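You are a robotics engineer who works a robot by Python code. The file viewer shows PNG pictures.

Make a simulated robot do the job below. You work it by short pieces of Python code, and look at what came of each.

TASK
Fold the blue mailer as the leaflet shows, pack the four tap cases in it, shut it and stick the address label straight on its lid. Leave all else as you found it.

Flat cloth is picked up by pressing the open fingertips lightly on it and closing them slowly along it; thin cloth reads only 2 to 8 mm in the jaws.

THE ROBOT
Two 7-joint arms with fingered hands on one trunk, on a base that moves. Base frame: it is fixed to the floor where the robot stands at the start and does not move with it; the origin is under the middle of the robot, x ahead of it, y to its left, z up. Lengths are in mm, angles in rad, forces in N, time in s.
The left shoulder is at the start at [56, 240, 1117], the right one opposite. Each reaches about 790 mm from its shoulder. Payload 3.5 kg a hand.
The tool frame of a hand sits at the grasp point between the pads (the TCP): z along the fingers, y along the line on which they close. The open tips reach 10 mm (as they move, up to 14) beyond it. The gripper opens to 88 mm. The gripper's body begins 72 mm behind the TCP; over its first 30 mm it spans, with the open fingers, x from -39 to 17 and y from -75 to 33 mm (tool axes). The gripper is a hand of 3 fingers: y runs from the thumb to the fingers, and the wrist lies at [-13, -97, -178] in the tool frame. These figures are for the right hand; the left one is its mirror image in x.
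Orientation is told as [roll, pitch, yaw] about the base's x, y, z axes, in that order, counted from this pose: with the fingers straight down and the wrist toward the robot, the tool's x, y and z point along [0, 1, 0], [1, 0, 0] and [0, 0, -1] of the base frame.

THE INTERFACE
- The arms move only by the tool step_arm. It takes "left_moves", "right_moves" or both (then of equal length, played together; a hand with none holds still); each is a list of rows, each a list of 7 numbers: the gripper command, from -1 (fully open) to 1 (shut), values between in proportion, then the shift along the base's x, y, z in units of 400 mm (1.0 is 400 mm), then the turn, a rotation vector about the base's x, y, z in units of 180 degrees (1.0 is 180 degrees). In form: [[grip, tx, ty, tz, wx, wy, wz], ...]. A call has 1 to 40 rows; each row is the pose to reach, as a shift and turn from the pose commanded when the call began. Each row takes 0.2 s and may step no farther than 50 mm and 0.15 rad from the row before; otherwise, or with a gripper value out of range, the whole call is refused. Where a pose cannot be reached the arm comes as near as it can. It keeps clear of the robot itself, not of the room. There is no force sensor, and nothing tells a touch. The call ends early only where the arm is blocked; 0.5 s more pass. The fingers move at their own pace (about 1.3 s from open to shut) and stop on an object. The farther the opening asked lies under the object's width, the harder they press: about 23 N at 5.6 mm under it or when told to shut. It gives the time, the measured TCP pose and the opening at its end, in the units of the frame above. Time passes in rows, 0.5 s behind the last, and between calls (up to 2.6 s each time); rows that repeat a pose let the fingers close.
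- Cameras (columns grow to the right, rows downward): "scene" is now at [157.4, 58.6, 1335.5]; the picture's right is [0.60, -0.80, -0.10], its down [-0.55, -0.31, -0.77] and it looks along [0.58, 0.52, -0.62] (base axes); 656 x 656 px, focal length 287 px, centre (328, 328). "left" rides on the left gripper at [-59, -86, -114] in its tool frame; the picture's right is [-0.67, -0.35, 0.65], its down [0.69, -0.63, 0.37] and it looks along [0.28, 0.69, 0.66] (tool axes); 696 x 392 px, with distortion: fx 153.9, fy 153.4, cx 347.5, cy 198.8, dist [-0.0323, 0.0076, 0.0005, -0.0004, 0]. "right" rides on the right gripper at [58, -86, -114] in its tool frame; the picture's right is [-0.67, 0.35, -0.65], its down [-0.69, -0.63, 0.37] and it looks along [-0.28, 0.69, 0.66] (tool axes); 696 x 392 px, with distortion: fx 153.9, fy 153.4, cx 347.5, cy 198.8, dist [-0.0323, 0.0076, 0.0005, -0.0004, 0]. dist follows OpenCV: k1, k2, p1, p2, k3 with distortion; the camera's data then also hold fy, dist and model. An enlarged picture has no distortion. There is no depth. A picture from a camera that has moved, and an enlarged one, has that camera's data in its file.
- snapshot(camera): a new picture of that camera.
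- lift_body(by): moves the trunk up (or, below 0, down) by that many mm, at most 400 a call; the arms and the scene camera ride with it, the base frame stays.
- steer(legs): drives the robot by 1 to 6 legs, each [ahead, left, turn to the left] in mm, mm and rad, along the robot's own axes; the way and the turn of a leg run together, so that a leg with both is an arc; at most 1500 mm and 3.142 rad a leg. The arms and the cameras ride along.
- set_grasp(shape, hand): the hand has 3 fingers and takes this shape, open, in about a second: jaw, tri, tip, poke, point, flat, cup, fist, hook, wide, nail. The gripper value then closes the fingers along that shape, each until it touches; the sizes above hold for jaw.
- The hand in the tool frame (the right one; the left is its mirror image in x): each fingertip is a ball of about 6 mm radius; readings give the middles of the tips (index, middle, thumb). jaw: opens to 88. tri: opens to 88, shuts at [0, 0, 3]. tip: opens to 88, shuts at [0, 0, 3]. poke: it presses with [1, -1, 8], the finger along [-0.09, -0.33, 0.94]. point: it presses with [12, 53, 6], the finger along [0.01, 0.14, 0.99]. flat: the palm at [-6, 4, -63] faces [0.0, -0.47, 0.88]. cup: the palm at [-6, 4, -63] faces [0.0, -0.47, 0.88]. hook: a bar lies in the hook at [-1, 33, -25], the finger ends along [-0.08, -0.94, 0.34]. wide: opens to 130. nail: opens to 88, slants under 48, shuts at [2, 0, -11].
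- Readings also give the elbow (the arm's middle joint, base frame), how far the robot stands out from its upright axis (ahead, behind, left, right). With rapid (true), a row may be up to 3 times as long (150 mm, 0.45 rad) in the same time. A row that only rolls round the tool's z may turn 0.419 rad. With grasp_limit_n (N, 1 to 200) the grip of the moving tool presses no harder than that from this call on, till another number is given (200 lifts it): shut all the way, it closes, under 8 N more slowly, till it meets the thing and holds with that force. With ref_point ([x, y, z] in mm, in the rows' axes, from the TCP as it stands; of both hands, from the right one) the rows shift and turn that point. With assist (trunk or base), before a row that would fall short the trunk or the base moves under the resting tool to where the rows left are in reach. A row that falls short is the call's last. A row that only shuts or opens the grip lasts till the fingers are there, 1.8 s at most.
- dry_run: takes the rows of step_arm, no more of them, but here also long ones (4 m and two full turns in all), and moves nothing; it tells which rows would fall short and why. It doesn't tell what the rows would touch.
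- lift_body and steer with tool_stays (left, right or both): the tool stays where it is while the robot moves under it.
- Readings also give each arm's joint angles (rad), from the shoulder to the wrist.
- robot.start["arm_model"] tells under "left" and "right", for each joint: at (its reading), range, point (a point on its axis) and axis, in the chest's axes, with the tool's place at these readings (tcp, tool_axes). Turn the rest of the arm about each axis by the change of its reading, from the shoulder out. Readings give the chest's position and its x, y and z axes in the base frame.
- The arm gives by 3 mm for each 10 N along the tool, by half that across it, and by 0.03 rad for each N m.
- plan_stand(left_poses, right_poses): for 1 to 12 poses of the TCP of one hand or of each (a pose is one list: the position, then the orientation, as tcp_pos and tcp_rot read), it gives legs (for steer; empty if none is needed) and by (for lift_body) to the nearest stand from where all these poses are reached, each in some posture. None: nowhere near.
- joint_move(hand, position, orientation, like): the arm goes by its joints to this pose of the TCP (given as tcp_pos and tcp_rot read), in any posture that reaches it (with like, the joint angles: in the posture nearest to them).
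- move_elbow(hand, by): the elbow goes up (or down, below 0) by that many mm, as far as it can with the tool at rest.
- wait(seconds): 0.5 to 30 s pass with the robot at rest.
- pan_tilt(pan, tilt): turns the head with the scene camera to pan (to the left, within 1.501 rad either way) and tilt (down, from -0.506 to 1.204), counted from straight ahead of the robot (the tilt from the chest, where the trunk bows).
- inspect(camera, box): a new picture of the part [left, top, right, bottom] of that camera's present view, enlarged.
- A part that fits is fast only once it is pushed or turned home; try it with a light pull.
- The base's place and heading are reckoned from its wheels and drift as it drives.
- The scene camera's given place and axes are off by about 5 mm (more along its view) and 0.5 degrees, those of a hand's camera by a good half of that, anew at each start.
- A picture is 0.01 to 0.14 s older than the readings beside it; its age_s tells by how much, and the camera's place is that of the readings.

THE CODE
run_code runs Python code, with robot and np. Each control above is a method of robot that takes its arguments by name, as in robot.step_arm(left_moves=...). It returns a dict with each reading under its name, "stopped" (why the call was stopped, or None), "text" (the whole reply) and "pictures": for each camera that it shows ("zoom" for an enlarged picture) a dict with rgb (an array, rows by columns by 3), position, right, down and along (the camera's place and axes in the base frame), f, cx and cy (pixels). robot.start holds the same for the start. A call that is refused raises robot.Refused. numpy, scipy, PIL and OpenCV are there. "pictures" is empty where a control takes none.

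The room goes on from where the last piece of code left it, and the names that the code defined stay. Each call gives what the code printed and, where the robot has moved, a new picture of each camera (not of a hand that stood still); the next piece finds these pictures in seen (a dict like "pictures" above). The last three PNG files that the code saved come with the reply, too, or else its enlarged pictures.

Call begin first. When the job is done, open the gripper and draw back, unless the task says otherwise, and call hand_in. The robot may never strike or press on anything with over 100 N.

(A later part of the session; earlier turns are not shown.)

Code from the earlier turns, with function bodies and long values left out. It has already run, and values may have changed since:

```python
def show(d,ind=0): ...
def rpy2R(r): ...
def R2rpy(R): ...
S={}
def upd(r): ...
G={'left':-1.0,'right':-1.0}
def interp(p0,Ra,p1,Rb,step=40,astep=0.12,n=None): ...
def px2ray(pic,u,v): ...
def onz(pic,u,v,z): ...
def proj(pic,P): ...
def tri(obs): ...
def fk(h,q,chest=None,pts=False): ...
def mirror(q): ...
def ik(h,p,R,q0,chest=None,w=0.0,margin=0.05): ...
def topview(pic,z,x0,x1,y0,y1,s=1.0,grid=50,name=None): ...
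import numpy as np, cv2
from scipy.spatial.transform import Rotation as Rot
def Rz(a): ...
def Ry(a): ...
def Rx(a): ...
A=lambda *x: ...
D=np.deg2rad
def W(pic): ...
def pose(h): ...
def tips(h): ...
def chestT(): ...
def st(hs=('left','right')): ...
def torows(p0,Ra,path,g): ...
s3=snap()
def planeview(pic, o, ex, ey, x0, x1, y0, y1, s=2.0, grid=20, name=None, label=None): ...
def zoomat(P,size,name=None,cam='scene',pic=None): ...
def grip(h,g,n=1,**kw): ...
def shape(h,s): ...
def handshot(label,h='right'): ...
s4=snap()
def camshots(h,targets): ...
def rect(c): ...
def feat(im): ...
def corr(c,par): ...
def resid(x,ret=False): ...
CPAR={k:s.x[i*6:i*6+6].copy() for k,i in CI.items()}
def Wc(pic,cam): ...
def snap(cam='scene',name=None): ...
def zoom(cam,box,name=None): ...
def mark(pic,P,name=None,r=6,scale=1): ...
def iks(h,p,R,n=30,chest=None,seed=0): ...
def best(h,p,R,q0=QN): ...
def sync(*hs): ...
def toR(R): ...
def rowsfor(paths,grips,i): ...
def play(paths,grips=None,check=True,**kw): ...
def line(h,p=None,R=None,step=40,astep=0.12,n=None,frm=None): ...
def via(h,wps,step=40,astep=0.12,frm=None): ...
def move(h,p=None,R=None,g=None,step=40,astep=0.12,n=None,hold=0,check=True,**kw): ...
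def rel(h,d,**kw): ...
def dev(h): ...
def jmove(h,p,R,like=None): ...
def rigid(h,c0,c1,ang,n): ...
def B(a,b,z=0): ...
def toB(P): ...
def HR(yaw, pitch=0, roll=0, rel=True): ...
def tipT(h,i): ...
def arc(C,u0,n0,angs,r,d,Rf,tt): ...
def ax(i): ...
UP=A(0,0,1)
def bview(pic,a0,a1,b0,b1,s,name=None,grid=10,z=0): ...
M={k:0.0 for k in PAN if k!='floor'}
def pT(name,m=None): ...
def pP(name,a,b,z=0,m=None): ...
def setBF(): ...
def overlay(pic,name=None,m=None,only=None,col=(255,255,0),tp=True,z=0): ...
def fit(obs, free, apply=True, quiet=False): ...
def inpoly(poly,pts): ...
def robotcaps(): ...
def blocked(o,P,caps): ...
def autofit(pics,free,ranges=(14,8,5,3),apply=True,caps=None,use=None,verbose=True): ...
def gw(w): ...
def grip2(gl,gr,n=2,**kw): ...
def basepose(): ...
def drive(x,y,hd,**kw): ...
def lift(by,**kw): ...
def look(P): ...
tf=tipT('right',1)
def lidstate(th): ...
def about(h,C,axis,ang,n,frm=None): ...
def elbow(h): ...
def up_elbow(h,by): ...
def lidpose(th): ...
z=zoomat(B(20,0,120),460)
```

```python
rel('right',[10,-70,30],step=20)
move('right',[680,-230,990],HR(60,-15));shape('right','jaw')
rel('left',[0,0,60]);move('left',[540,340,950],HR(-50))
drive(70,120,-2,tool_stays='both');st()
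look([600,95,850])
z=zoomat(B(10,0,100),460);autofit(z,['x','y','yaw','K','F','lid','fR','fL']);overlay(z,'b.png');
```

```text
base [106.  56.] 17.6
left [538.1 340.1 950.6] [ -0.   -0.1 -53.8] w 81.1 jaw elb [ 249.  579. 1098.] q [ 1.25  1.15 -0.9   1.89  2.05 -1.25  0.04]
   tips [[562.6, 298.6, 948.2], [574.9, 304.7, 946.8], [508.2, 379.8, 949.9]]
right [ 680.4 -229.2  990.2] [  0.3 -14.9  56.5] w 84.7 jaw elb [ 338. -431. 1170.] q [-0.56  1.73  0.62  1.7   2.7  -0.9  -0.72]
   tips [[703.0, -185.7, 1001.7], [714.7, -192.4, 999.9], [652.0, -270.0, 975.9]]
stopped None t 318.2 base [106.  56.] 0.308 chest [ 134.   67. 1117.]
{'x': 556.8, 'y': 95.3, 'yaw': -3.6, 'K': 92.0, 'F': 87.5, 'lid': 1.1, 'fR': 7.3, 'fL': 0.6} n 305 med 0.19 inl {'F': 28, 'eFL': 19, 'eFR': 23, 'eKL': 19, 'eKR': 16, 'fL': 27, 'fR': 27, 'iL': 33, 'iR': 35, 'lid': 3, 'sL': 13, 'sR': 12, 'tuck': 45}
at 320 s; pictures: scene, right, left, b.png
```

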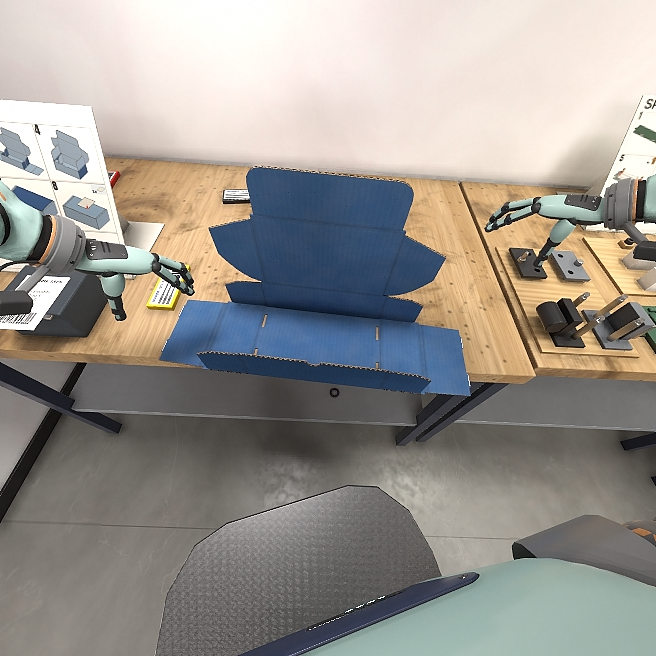

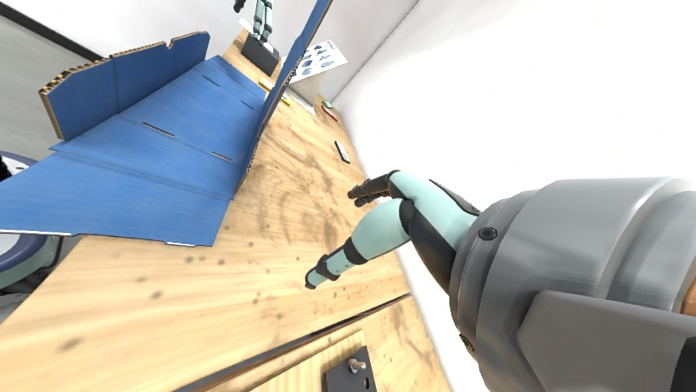

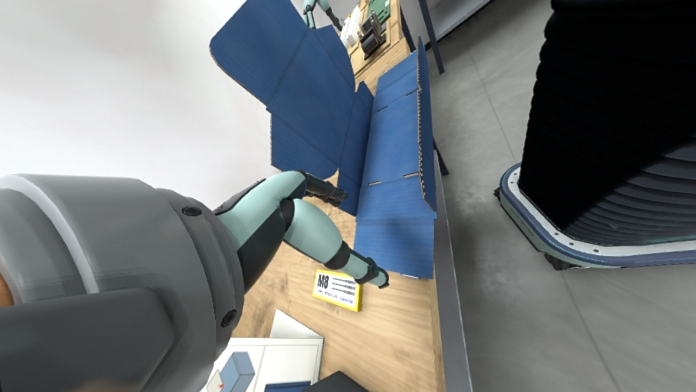

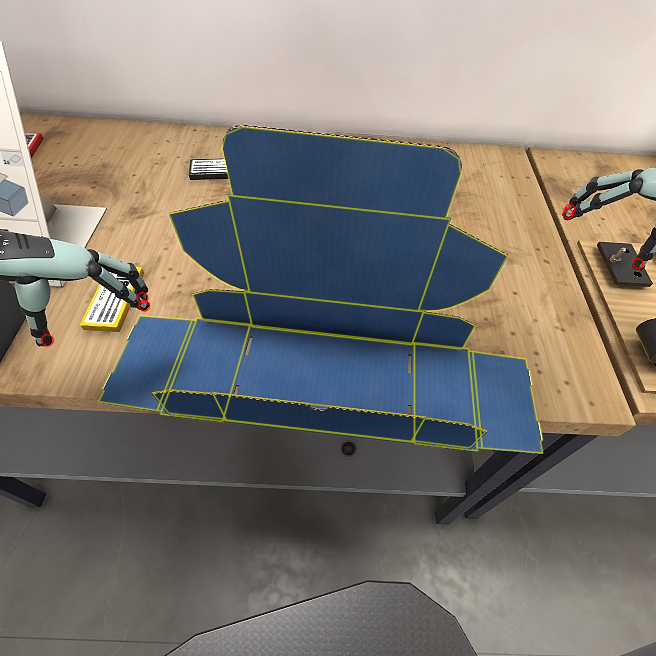

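```python
move('left',[440,400,980],HR(-50))
drive(75,120,-3)
q,e,ea=best('right',[540,-200,970],HR(70));print(q.round(2),e,ea)
jmove('right',[540,-200,970],HR(70),like=q);st()
look([600,95,850])
z=zoomat(B(10,0,100),460);autofit(z,['x','y','yaw','K','F','lid','fR','fL']);overlay(z,'b.png');
```

```text
base [ 75. 124.] -2.8
[ 0.72  1.19 -0.14  1.79  2.3  -1.8  -0.07] 0.015912511212233256 0.00011688522138153896
left [506.3 327.5 979.7] [ -0.1  -0.1 -74.1] w 81.1 jaw elb [ 292.  631. 1151.] q [ 1.07  1.58 -0.75  2.15  2.3  -1.16 -0.15]
   tips [[514.9, 280.0, 977.3], [528.5, 281.5, 975.9], [492.0, 375.1, 979.0]]
right [ 540.2 -200.2  968.9] [ 0.2  0.1 66.2] w 84.7 jaw elb [ 259. -385. 1037.] q [ 0.7   1.2  -0.13  1.8   2.31 -1.78 -0.07]
   tips [[555.7, -152.3, 967.3], [568.2, -157.4, 965.4], [520.1, -247.2, 968.0]]
stopped None t 328.2 base [ 75. 124.] -0.048 chest [ 101.  123. 1117.]
{'x': 556.9, 'y': 96.5, 'yaw': -3.5, 'K': 92.0, 'F': 87.3, 'lid': 1.1, 'fR': 7.2, 'fL': 0.4} n 297 med 0.19 inl {'F': 28, 'eFL': 18, 'eFR': 24, 'eKL': 16, 'eKR': 16, 'fL': 27, 'fR': 27, 'iL': 29, 'iR': 34, 'lid': 3, 'sL': 13, 'sR': 12, 'tuck': 43}
at 330 s; pictures: scene, right, left, b.png
```

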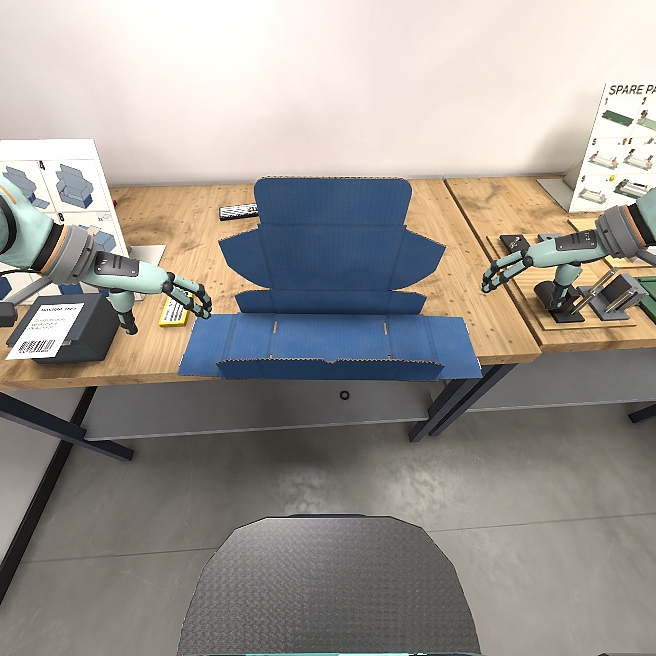

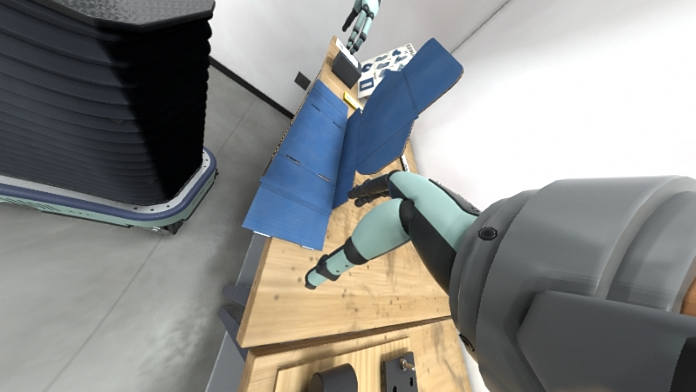

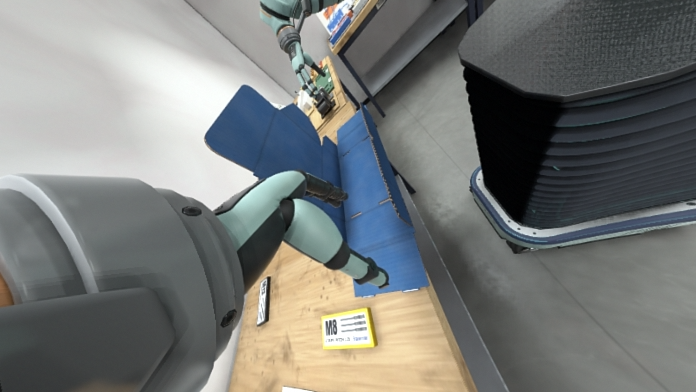

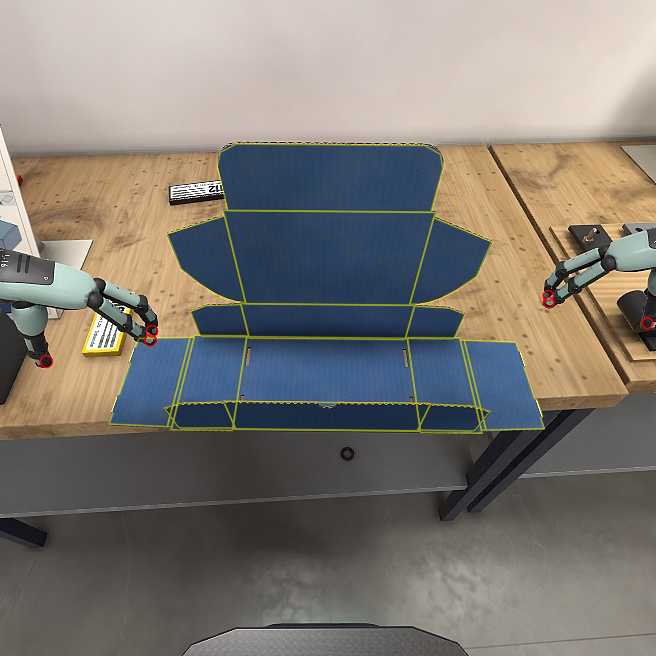

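```python
def pin(h,a,b,yaw,z0=110,g=-1,press=4.0,top=0):
    R=HR(yaw);G[h]=g
    if z0 is not None: move(h,B(a,b,z0),R)
    move(h,B(a,b,24+top),R,step=25);sync(h)
    move(h,B(a,b,11+top),R,check=False);d0=dev(h)[0][2]
    move(h,B(a,b,8.5-press+top),R,check=False);print('pin',h,d0,dev(h),toB(tips(h)).round().tolist())
def pusher(h,panel,a,b,m,R,idx=(0,1),gap=0,outer=True):
    Rp,t=pT(panel,m);Q=Rp@A(a,b,-2.8 if outer else 0)+t;n=Rp[:,2]*(-1 if outer else 1)
    T=np.array([R@tipT(h,i) for i in idx]);c=T.mean(0);off=-((T-c)@n).min()
    return Q+n*(6+off+gap)-c,R
def earpath(h,ear,angs,R,r=55,hh=35,gap=0):
    sa=-1 if ear[1]=='F' else 1;sb=1 if ear[2]=='L' else -1;out=[]
    for e in angs:
        m=dict(M);m[ear]=e;out.append(pusher(h,ear,sa*(76.5+hh),sb*(117.5+r),m,R,gap=gap))
    return out
pin('left',5,25,-80,z0=120)
Rr=HR(80,-8)
p0=earpath('right','eKR',[0],Rr,gap=8)[0]
play({'right':via('right',[(p0[0]-ax(1)*60+UP*30,Rr),(p0[0]-ax(1)*40,Rr),(p0[0],Rr,15)])})
z=zoomat(B(40,-120,50),200);overlay(z,'a.png')
play({'right':earpath('right','eKR',list(range(0,121,8))+[122],Rr)})
M['eKR']=122
z=zoomat(B(20,-80,50),240);overlay(z,'b.png');print(dev('left'),dev('right'))
play({'right':earpath('right','eKR',range(114,65,-8),Rr)})
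rel('right',-ax(1)*50+UP*20)
M['eKR']=85
z=zoomat(B(20,-80,50),240);autofit(z,['x','y','yaw','K','F','eKR'],ranges=(20,12,6,3));overlay(z,'c.png');
```

```text
pin left 1.1 (array([-0.5, -0.9,  3.7]), array([-0.7, -0.1,  0. ])) [[8.0, -24.0, 6.0], [23.0, -22.0, 5.0], [-5.0, 73.0, 7.0]]
(array([-2. ,  0.2,  4.1]), array([-0.8, -0.2, -0.2])) (array([-0.3,  0.6,  1.5]), array([ 0.1, -0.2,  0.1]))
{'x': 551.6, 'y': 100.0, 'yaw': -6.5, 'K': 84.0, 'F': 88.0, 'eKR': 90.4} n 169 med 0.15 inl {'F': 28, 'K': 1, 'eFL': 2, 'eFR': 24, 'eKR': 22, 'fL': 2, 'fR': 27, 'iR': 27, 'lid': 2, 'sL': 2, 'sR': 21, 'tuck': 5}
at 348 s; pictures: scene, right, left, a.png, b.png, c.png
```

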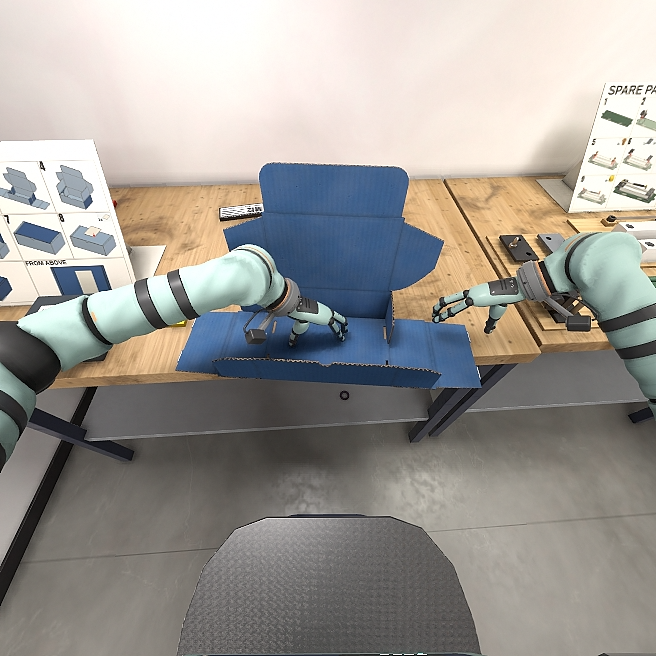

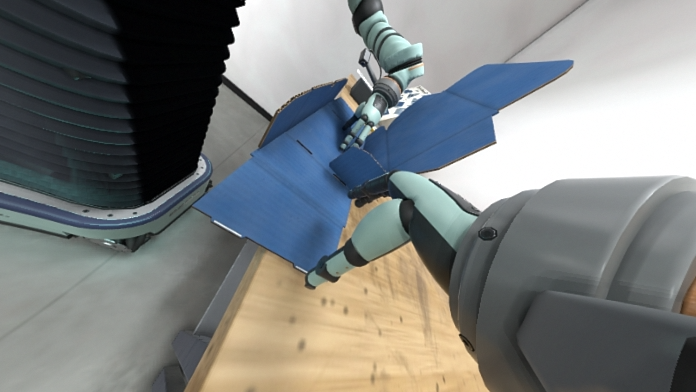

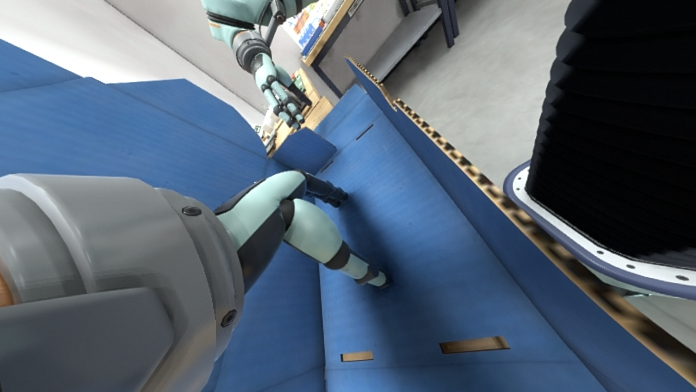

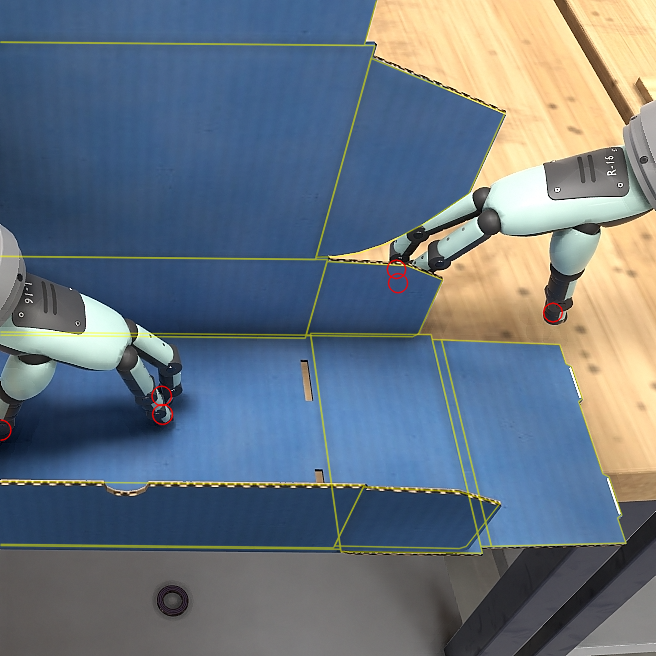

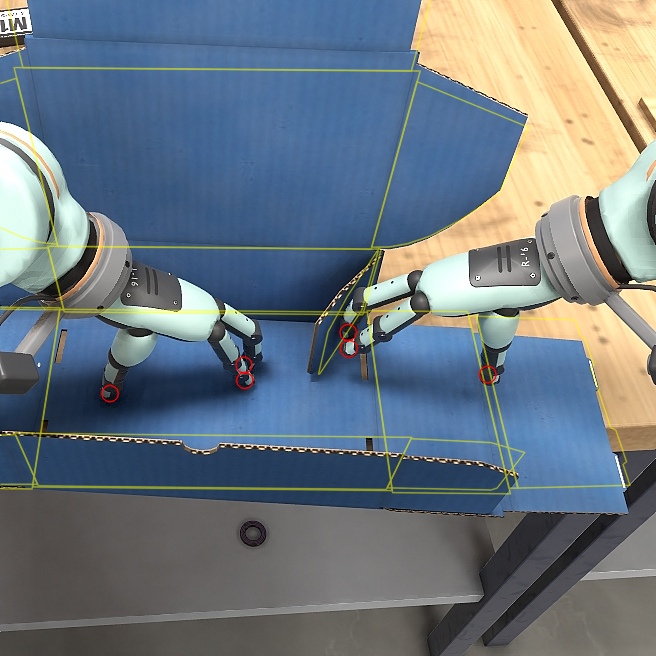

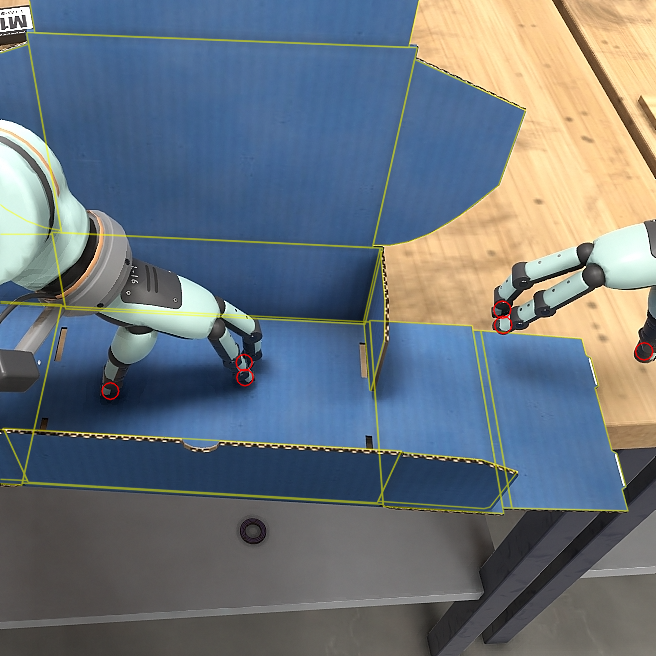

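```python
rel('left',[0,0,-3],check=False);print(dev('left'))
rel('right',[0,-10,60]);shape('right','wide');print(S['right_fingertips'])
Rr=HR(85,0)
p0=earpath('right','eFR',[0],Rr,gap=8,hh=24)[0]
play({'right':via('right',[(p0[0]-ax(1)*45+UP*80,Rr),(p0[0]-ax(1)*45,Rr),(p0[0],Rr,15)])})
print(toB(tips('right')).round())
play({'right':earpath('right','eFR',list(range(0,65,8)),Rr,hh=24)})
M['eFR']=64
z=zoomat(B(-20,-80,50),240);autofit(z,['x','y','yaw','F','eFR'],ranges=(20,12,6,3));overlay(z,'a.png');print(dev('left'),dev('right'))
play({'right':earpath('right','eFR',list(range(72,121,8))+[124],Rr,hh=24)})
M['eFR']=124
z=zoomat(B(-20,-80,50),240);autofit(z,['x','y','yaw','F','eFR'],ranges=(20,12,6,3));overlay(z,'b.png');print(dev('left'),dev('right'))
play({'right':earpath('right','eFR',range(116,65,-8),Rr,hh=24)})
rel('right',-ax(1)*50+UP*30)
M['eFR']=85
z=zoomat(B(-20,-80,50),240);autofit(z,['x','y','yaw','K','F','eKR','eFR'],ranges=(20,12,6,3));overlay(z,'c.png');
```

```text
(array([-1.7,  0.2,  6.6]), array([-1.2, -0.3,  0. ]))
[[4.7, 70.8, -10.8], [-9.1, 71.7, -11.4], [0.5, -70.1, -12.1]]
[[-106. -171.   24.]
 [ -93. -171.   24.]
 [-114. -313.   25.]]
{'x': 551.5, 'y': 99.9, 'yaw': -6.5, 'F': 91.9, 'eFR': 64.0} n 126 med 0.11 inl {'F': 28, 'K': 1, 'eFL': 2, 'eKR': 22, 'fR': 26, 'iR': 23, 'sL': 2, 'sR': 21}
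(array([-0.2, -1.7,  7.6]), array([-1.3, -0.3,  0. ])) (array([-1.3,  1. ,  0.7]), array([ 0.1, -0.1,  0.1]))
{'x': 551.5, 'y': 99.9, 'yaw': -6.5, 'F': 88.0, 'eFR': 124.4} n 129 med 0.12 inl {'F': 28, 'K': 1, 'eFL': 2, 'eFR': 14, 'eKR': 17, 'fR': 26, 'iR': 16, 'sL': 2, 'sR': 21}
(array([ 0.1, -1.6,  7.8]), array([-1.1, -0.3, -0.1])) (array([0.5, 1.6, 0.2]), array([ 0.1, -0.1,  0.1]))
{'x': 551.6, 'y': 99.8, 'yaw': -6.5, 'K': 83.9, 'F': 84.5, 'eKR': 90.6, 'eFR': 86.6} n 143 med 0.12 inl {'F': 28, 'K': 1, 'eFL': 2, 'eFR': 10, 'eKR': 22, 'fR': 26, 'iR': 26, 'sL': 2, 'sR': 21}
at 366 s; pictures: scene, right, left, a.png, b.png, c.png
```

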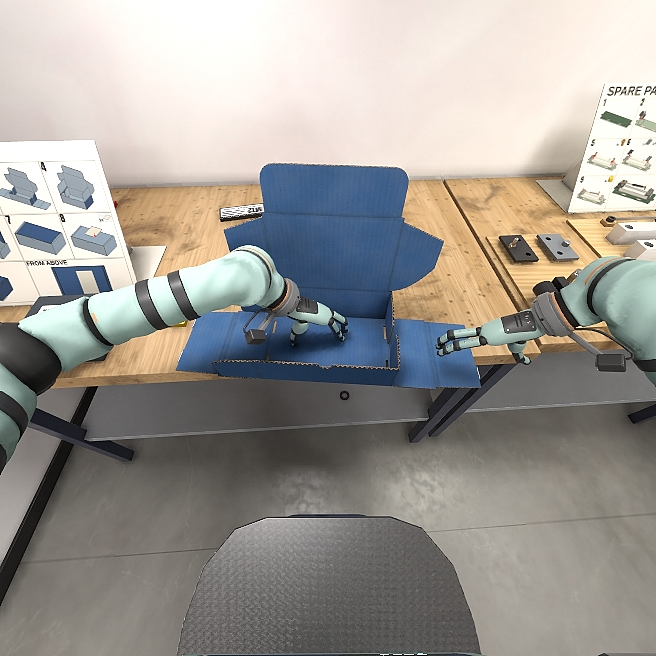

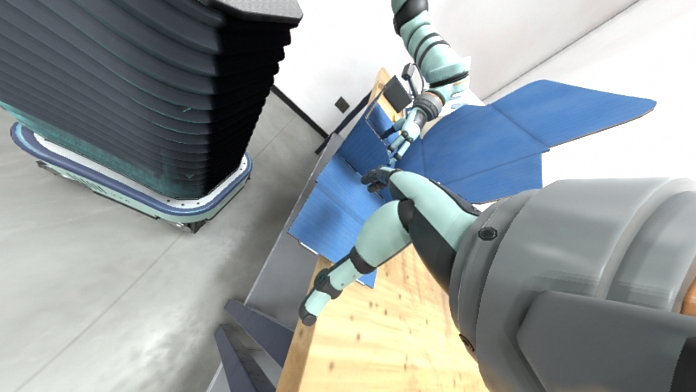

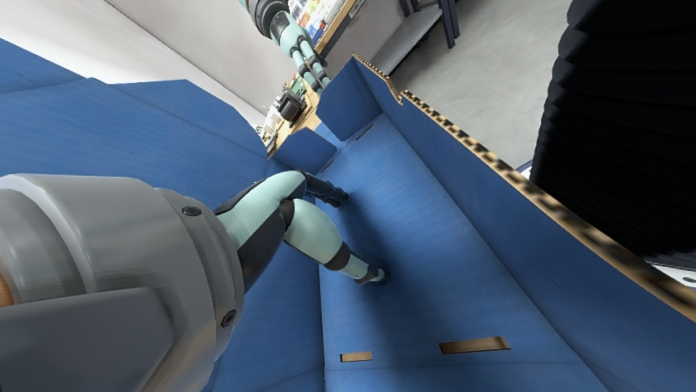

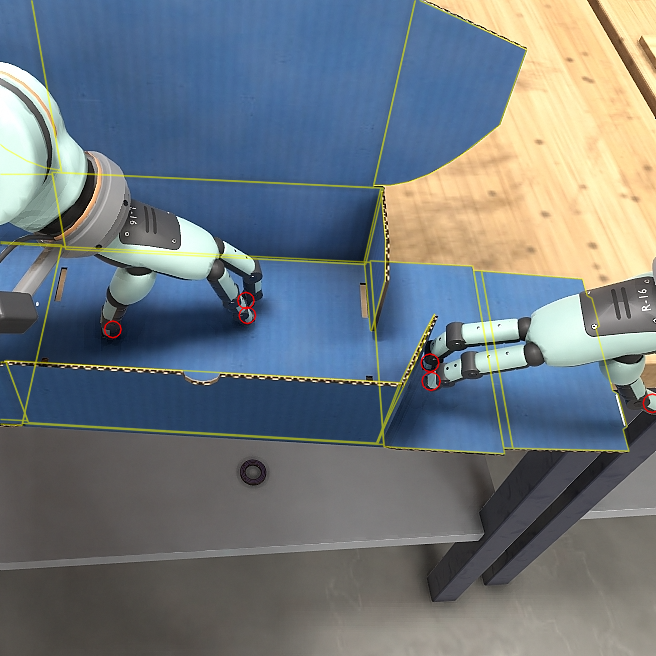

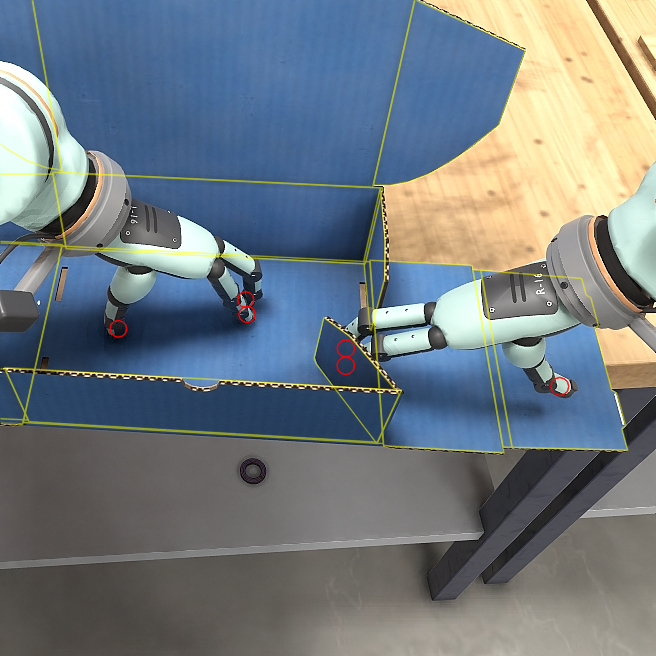

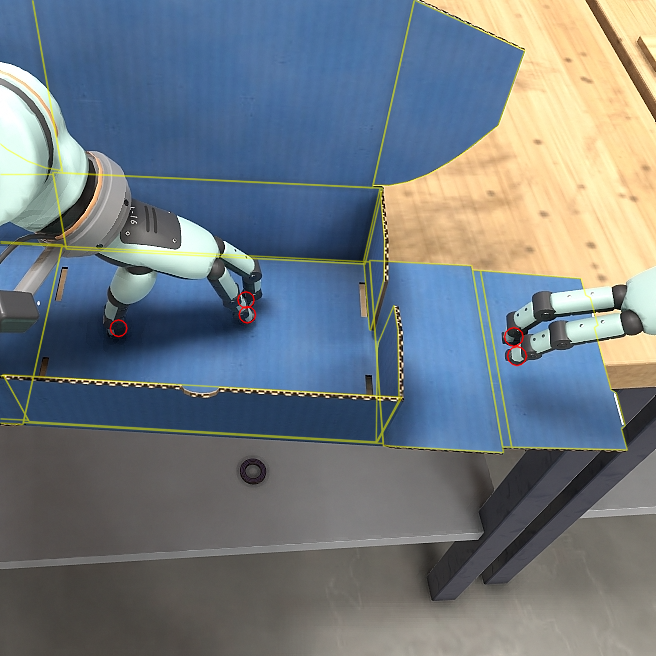

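```python
s3c=corr(s3,CPAR['scene']);s4c=corr(s4,CPAR['scene'])
print('leaflet top right',tri([(s3c,137,202),(s4c,100,172)]),'bottom right',onz(s4c,141,318,821).round(),'stand back',onz(s4c,167,262,821).round())
print('dispenser',onz(s4c,104,375,821).round(),onz(s4c,124,332,821).round(),tri([(s3c,128,315),(s4c,104,314)]))
rel('left',[0,0,20]);rel('left',[0,0,90]);move('left',B(0,230,130),HR(-70));shape('left','wide')
rel('right',[0,0,70]);shape('right','jaw')
pin('right',5,-25,80,z0=125,press=7)
Rl=HR(-72,0)
p0=earpath('left','eKL',[0],Rl,gap=8,hh=29)[0]
play({'left':via('left',[(B(0,265,110),Rl),(p0[0]+ax(1)*30+UP*40,Rl),(p0[0]+ax(1)*25,Rl),(p0[0],Rl,15)])})
st(['left'])
z=zoomat(B(20,120,50),280);autofit(z,['x','y','yaw','K','F','eKL','eFL']);overlay(z,'a.png');
```

```text
leaflet top right (array([ 871.3277949 ,  529.27688258, 1071.01170583]), [0.4, 0.4]) bottom right [689. 510. 821.] stand back [883. 511. 821.]
dispenser [541. 531. 821.] [649. 534. 821.] (array([652.17008516, 540.9568871 , 884.31278367]), [0.0, 0.0])
pin right -0.2 (array([-1.1,  0.5,  5.2]), array([ 1. , -0.4, -0.4])) [[8.0, 22.0, 5.0], [22.0, 24.0, 6.0], [-5.0, -74.0, 5.0]]
left [654.6 330.8 838.1] [  0.3   0.2 -78.4] w 129.7 wide elb [ 386.  549. 1037.] q [ 1.06  1.02 -0.84  1.37  2.17 -1.32 -0.58]
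   tips [[663.6, 260.4, 850.3], [678.3, 263.6, 847.9], [640.4, 400.8, 850.9]]
stopped None t 383.0 base [ 75. 124.] -0.048 chest [ 101.  122. 1117.]
{'x': 551.8, 'y': 100.6, 'yaw': -6.4, 'K': 83.9, 'F': 84.4, 'eKL': 4.9, 'eFL': -0.5} n 160 med 0.2 inl {'F': 28, 'K': 1, 'eFL': 24, 'eFR': 1, 'eKL': 14, 'fL': 27, 'iL': 37, 'lid': 1, 'sL': 13, 'sR': 3, 'tuck': 9}
at 383 s; pictures: scene, right, left, a.png
```

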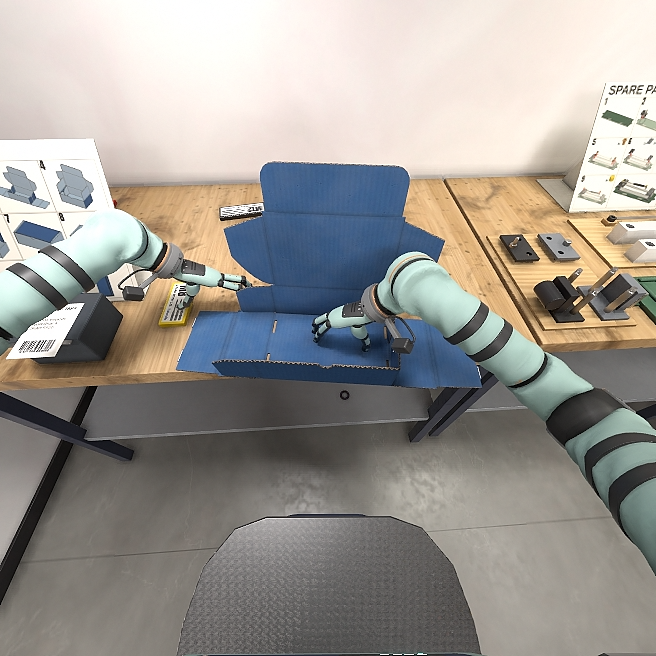

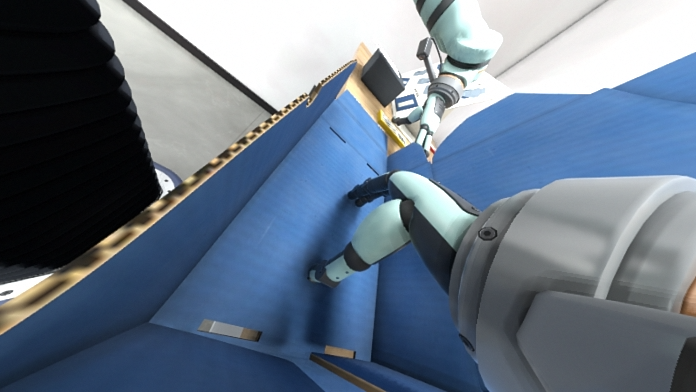

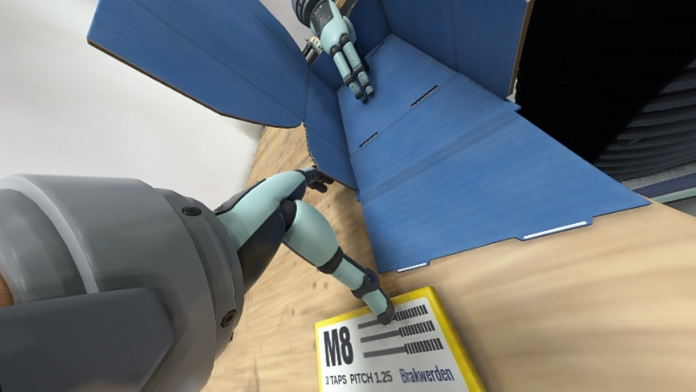

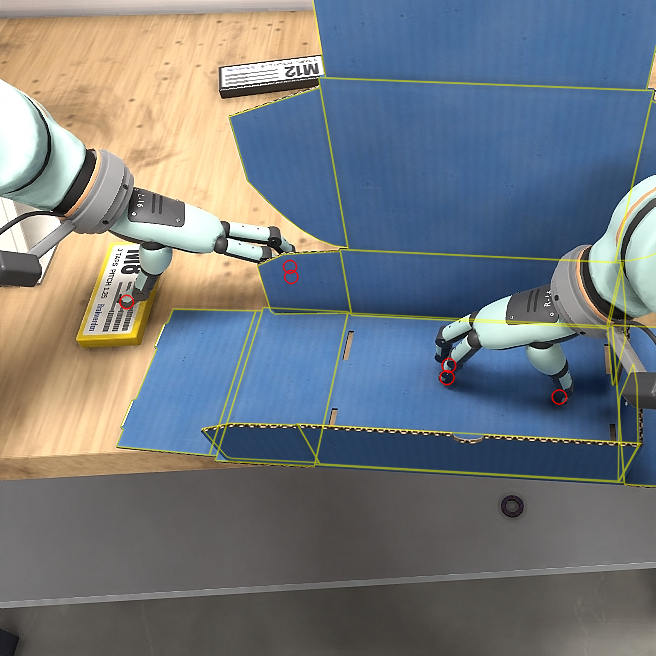

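```python
def earR(e): return HR(-72-min(e,90)/90*10,0)
pa=[earpath('left','eKL',[e],earR(e),hh=29-min(e,60)/12)[0] for e in list(range(0,121,8))+[124]]
play({'left':pa});M['eKL']=124
z=zoomat(B(20,80,50),260);autofit(z,['x','y','yaw','K','eKL'],ranges=(20,12,6,3));overlay(z,'a.png');print(dev('left'),dev('right'))
Rl=earR(100)
play({'left':earpath('left','eKL',range(116,65,-8),Rl,hh=24)})
rel('left',ax(1)*45+UP*25);rel('left',UP*55)
M['eKL']=86
Rl=HR(-85,0)
p0=earpath('left','eFL',[0],Rl,gap=8,hh=24)[0]
play({'left':via('left',[(p0[0]+ax(1)*35+UP*80,Rl),(p0[0]+ax(1)*35,Rl),(p0[0],Rl,15)])})
play({'left':earpath('left','eFL',list(range(0,121,8))+[124],Rl,hh=24)})
M['eFL']=124
z=zoomat(B(-20,80,50),260);autofit(z,['x','y','yaw','F','eFL'],ranges=(20,12,6,3));overlay(z,'b.png');print(dev('left'),dev('right'))
play({'left':earpath('left','eFL',range(116,65,-8),Rl,hh=24)})
rel('left',ax(1)*50+UP*30)
M['eFL']=85
z=zoomat(B(0,60,50),280);autofit(z,['x','y','yaw','K','F','eKL','eFL'],ranges=(20,12,6,3));overlay(z,'c.png');
```

```text
{'x': 551.8, 'y': 100.5, 'yaw': -6.4, 'K': 87.9, 'eKL': 127.2} n 161 med 0.23 inl {'F': 28, 'eFL': 23, 'eFR': 1, 'eKL': 17, 'fL': 27, 'fR': 2, 'iL': 28, 'lid': 2, 'sL': 12, 'sR': 6, 'tuck': 13}
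(array([0.5, 0.9, 1.5]), array([ 0.1, -0.2, -0. ])) (array([1.2, 0.9, 6.2]), array([ 1.3, -0.6, -0.3]))
{'x': 551.7, 'y': 100.3, 'yaw': -6.4, 'F': 89.2, 'eFL': 124.5} n 136 med 0.18 inl {'F': 28, 'eFL': 17, 'eFR': 0, 'eKL': 3, 'fL': 27, 'fR': 1, 'iL': 20, 'lid': 2, 'sL': 20, 'sR': 5, 'tuck': 5}
(array([0.2, 1.8, 1.4]), array([-0.2,  0.1, -0. ])) (array([1.1, 0.9, 6.1]), array([ 1.1, -0.5, -0.2]))
{'x': 551.7, 'y': 100.6, 'yaw': -6.4, 'K': 87.5, 'F': 87.0, 'eKL': 91.4, 'eFL': 86.8} n 175 med 0.2 inl {'F': 28, 'eFL': 14, 'eFR': 1, 'eKL': 21, 'fL': 27, 'fR': 7, 'iL': 29, 'lid': 3, 'sL': 20, 'sR': 10, 'tuck': 13}
at 406 s; pictures: scene, right, left, a.png, b.png, c.png
```

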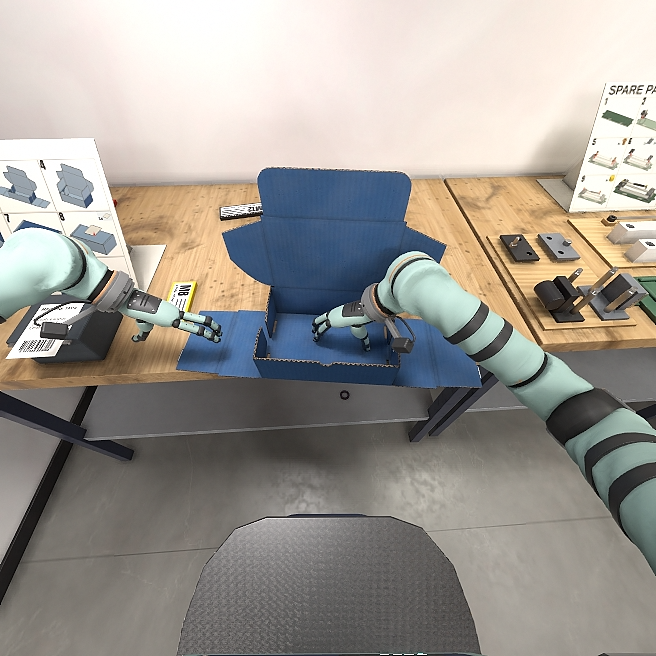

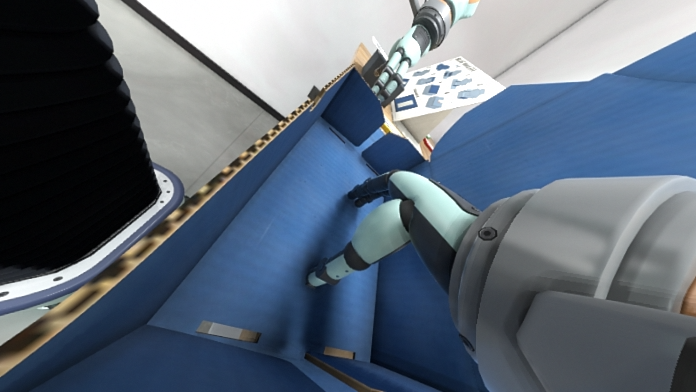

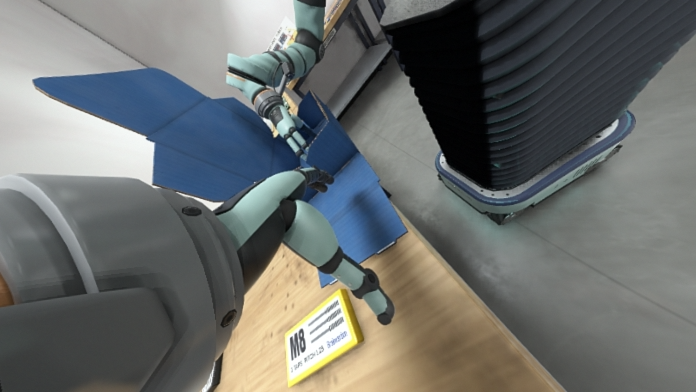

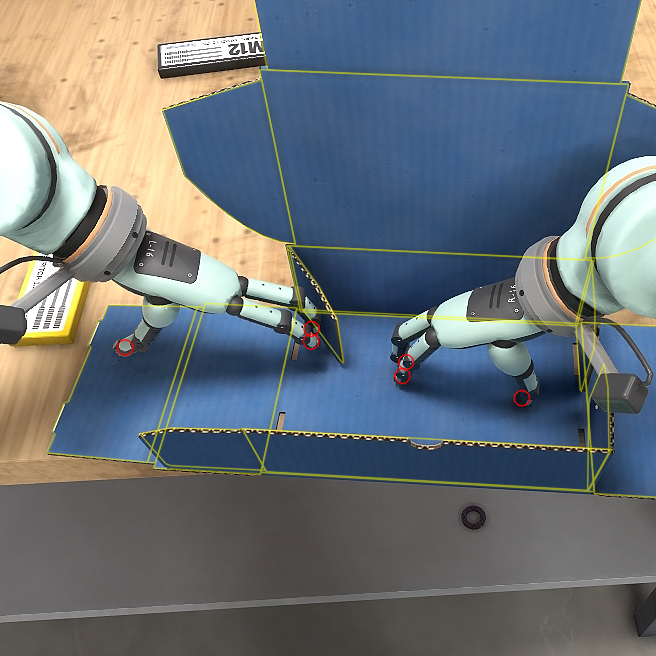

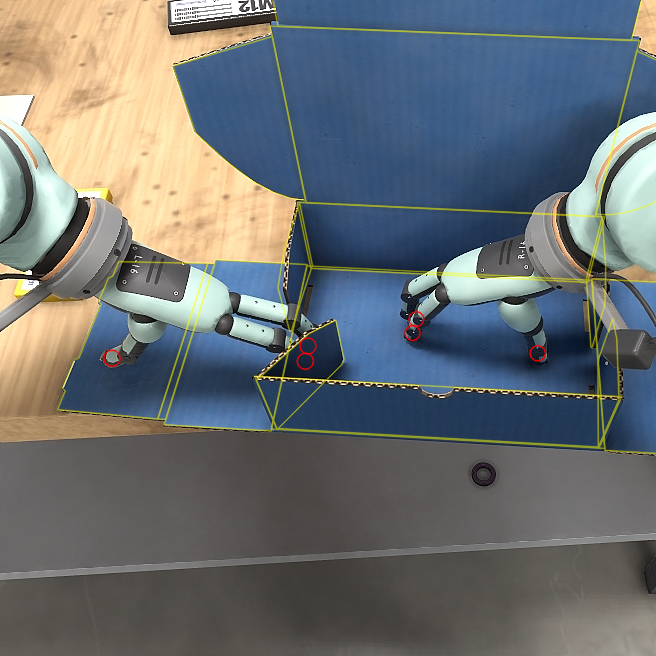

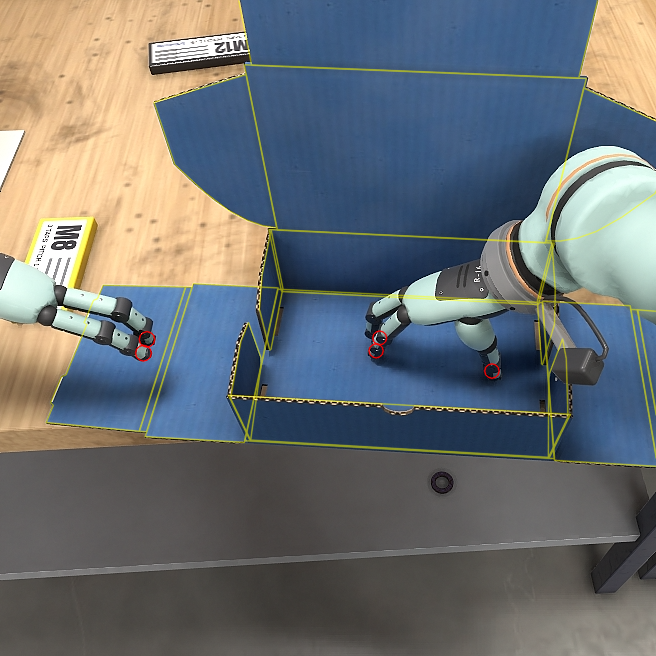

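```python
rel('right',[0,0,20]);rel('right',[0,0,95]);move('right',B(0,-220,130),HR(75))
rel('left',[0,0,70]);shape('left','jaw')
pin('left',10,52,-80,z0=125,g=gw(75),press=7)
G['right']=-1
Rr=HR(50,-20)
def flp(e,gap=0):
    m=dict(M);m['fR']=e;return pusher('right','fR',235,-168,m,Rr,gap=gap,outer=False)
play({'right':via('right',[flp(7,25),flp(7,3)+(10,),flp(-9)+(5,)])})
z=zoomat(B(40,-100,110),300);overlay(z,'a.png')
play({'right':via('right',[flp(7,25)+(10,)])});rel('right',[-20,-60,0])
z=zoomat(B(20,-60,80),380);autofit(z,['x','y','yaw','K','F','lid','fR','eKR','eFR']);overlay(z,'b.png')
print([toB(pP('fR',a,b)).round(1) for a,b in((219,-179),(192,-162),(164,-134))])
print('table edge',[onz(z,u,v,820).round() for u,v in ()])
topview(z,820,400,760,-330,300,1.6,50,'c.png');
```

```text
pin left 0.4 (array([ 0.3, -1.4,  7.1]), array([-0.6, -0. ,  0.1])) [[13.0, 7.0, 6.0], [26.0, 10.0, 7.0], [3.0, 94.0, 6.0]]
{'x': 551.7, 'y': 100.4, 'yaw': -6.5, 'K': 80.8, 'F': 86.7, 'lid': 1.1, 'fR': 6.4, 'eKR': 90.6, 'eFR': 86.8} n 252 med 0.11 inl {'F': 28, 'K': 1, 'eFL': 4, 'eFR': 11, 'eKL': 8, 'eKR': 22, 'fL': 10, 'fR': 27, 'iL': 21, 'iR': 32, 'lid': 3, 'sL': 12, 'sR': 21, 'tuck': 42}
[array([  89.1, -178.4,  140.7]), array([  87.2, -161.5,  113.7]), array([  86.3, -133.7,   85.6])]
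table edge []
at 428 s; pictures: scene, right, left, a.png, b.png, c.png
```

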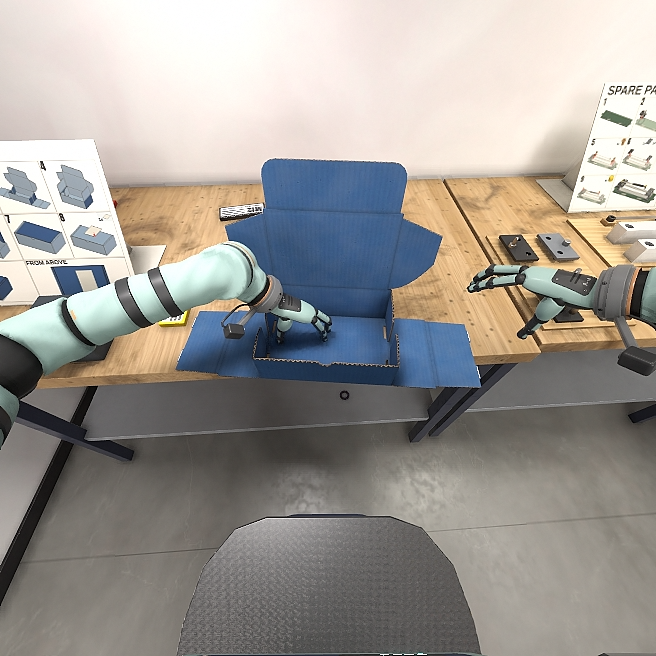

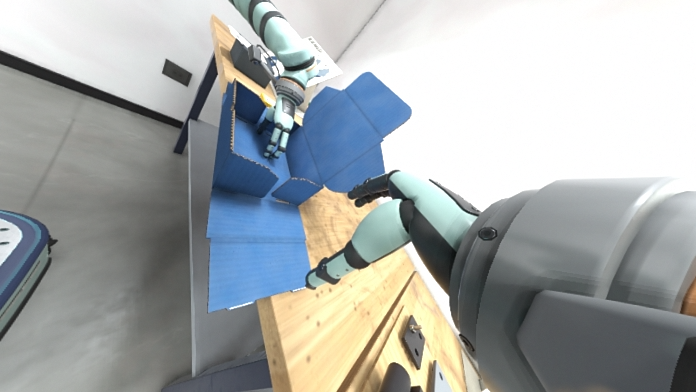

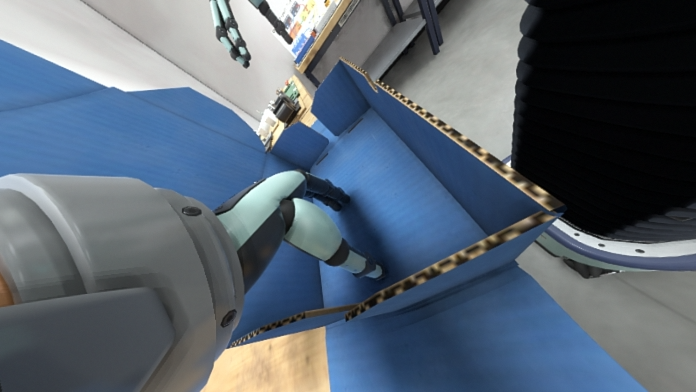

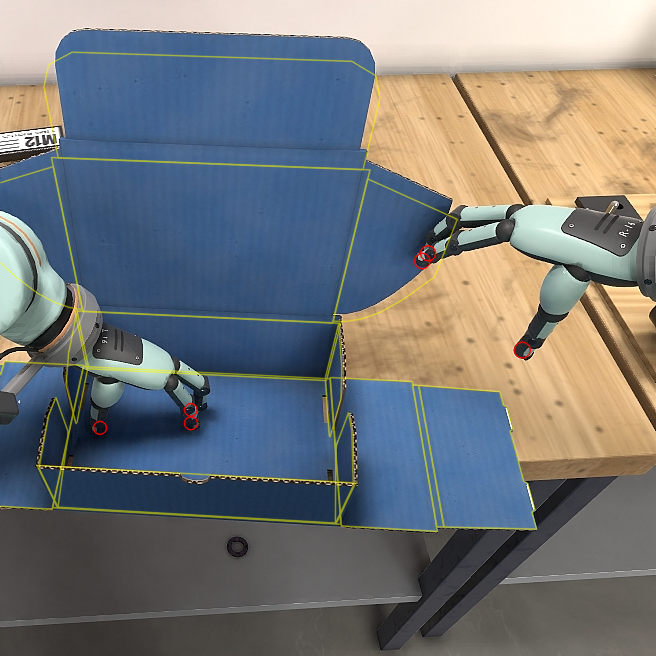

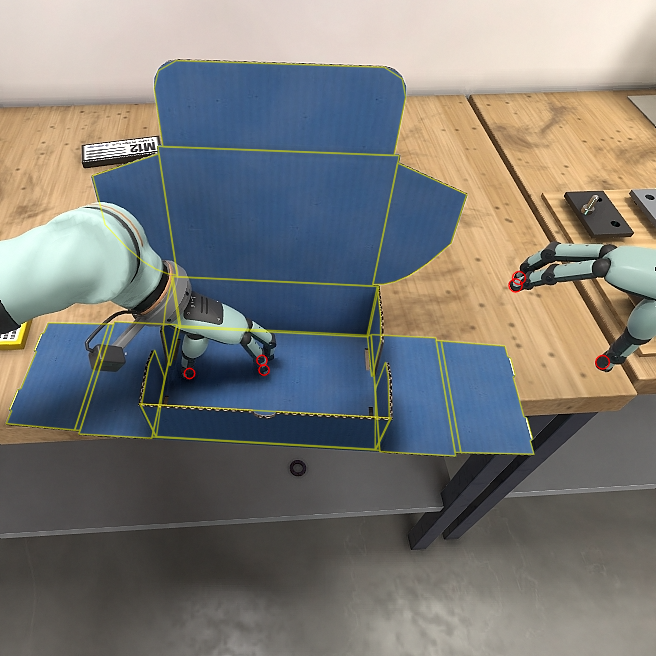

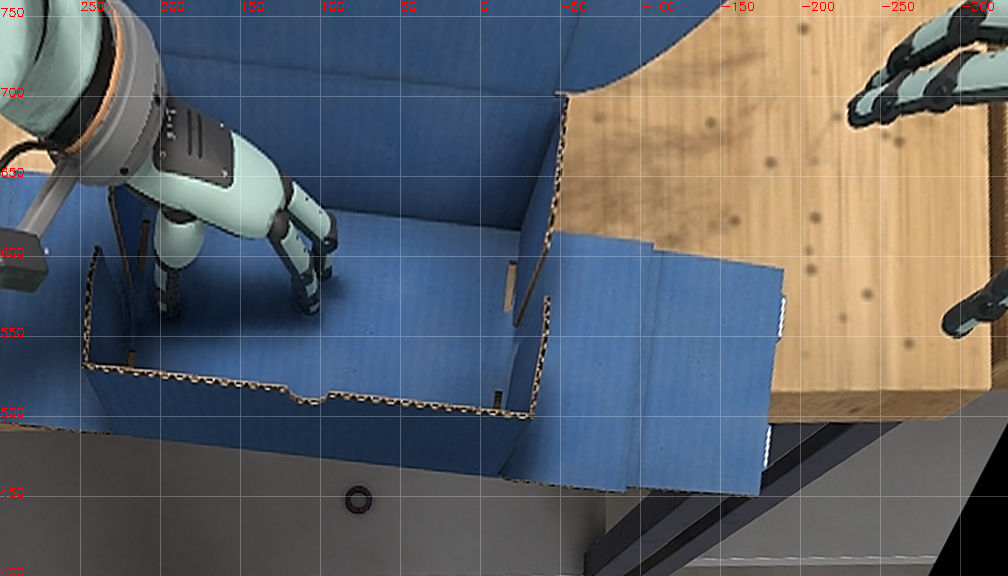

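```python
Rr=HR(88,-25)
def flq(K,gap=0):
    m=dict(M);m['K']=K;return pusher('right','fR',240,-160,m,Rr,gap=gap)
p0=flq(80.8,12)
play({'right':via('right',[(p0[0]-ax(1)*60,Rr),p0+(15,),flq(86.3)+(4,)])})
z=zoomat(B(20,-60,80),380);autofit(z,['K','fR']);
play({'right':via('right',[p0+(10,),(p0[0]-ax(1)*70,Rr)])})
z=zoomat(B(20,-60,80),380);autofit(z,['x','y','yaw','K','F','lid','fR','eKR','eFR']);overlay(z,'b.png')
print([toB(pP('fR',a,b)).round(1) for a,b in((219,-179),(192,-162),(164,-134))])
```

```text
{'K': 86.7, 'fR': 6.1} n 243 med 0.11 inl {'F': 28, 'eFL': 5, 'eFR': 9, 'eKL': 7, 'eKR': 21, 'fL': 8, 'fR': 22, 'iL': 21, 'iR': 32, 'lid': 3, 'sL': 12, 'sR': 21, 'tuck': 43}
{'x': 551.7, 'y': 100.3, 'yaw': -6.5, 'K': 86.3, 'F': 86.7, 'lid': 1.7, 'fR': 6.8, 'eKR': 90.5, 'eFR': 89.4} n 250 med 0.12 inl {'F': 28, 'eFL': 4, 'eFR': 10, 'eKL': 7, 'eKR': 21, 'fL': 8, 'fR': 27, 'iL': 21, 'iR': 32, 'lid': 3, 'sL': 12, 'sR': 21, 'tuck': 43}
[array([  74.4, -178.4,  141.2]), array([  75.5, -161.5,  114.2]), array([  77.8, -133.7,   86.1])]
at 437 s; pictures: scene, right, b.png
```

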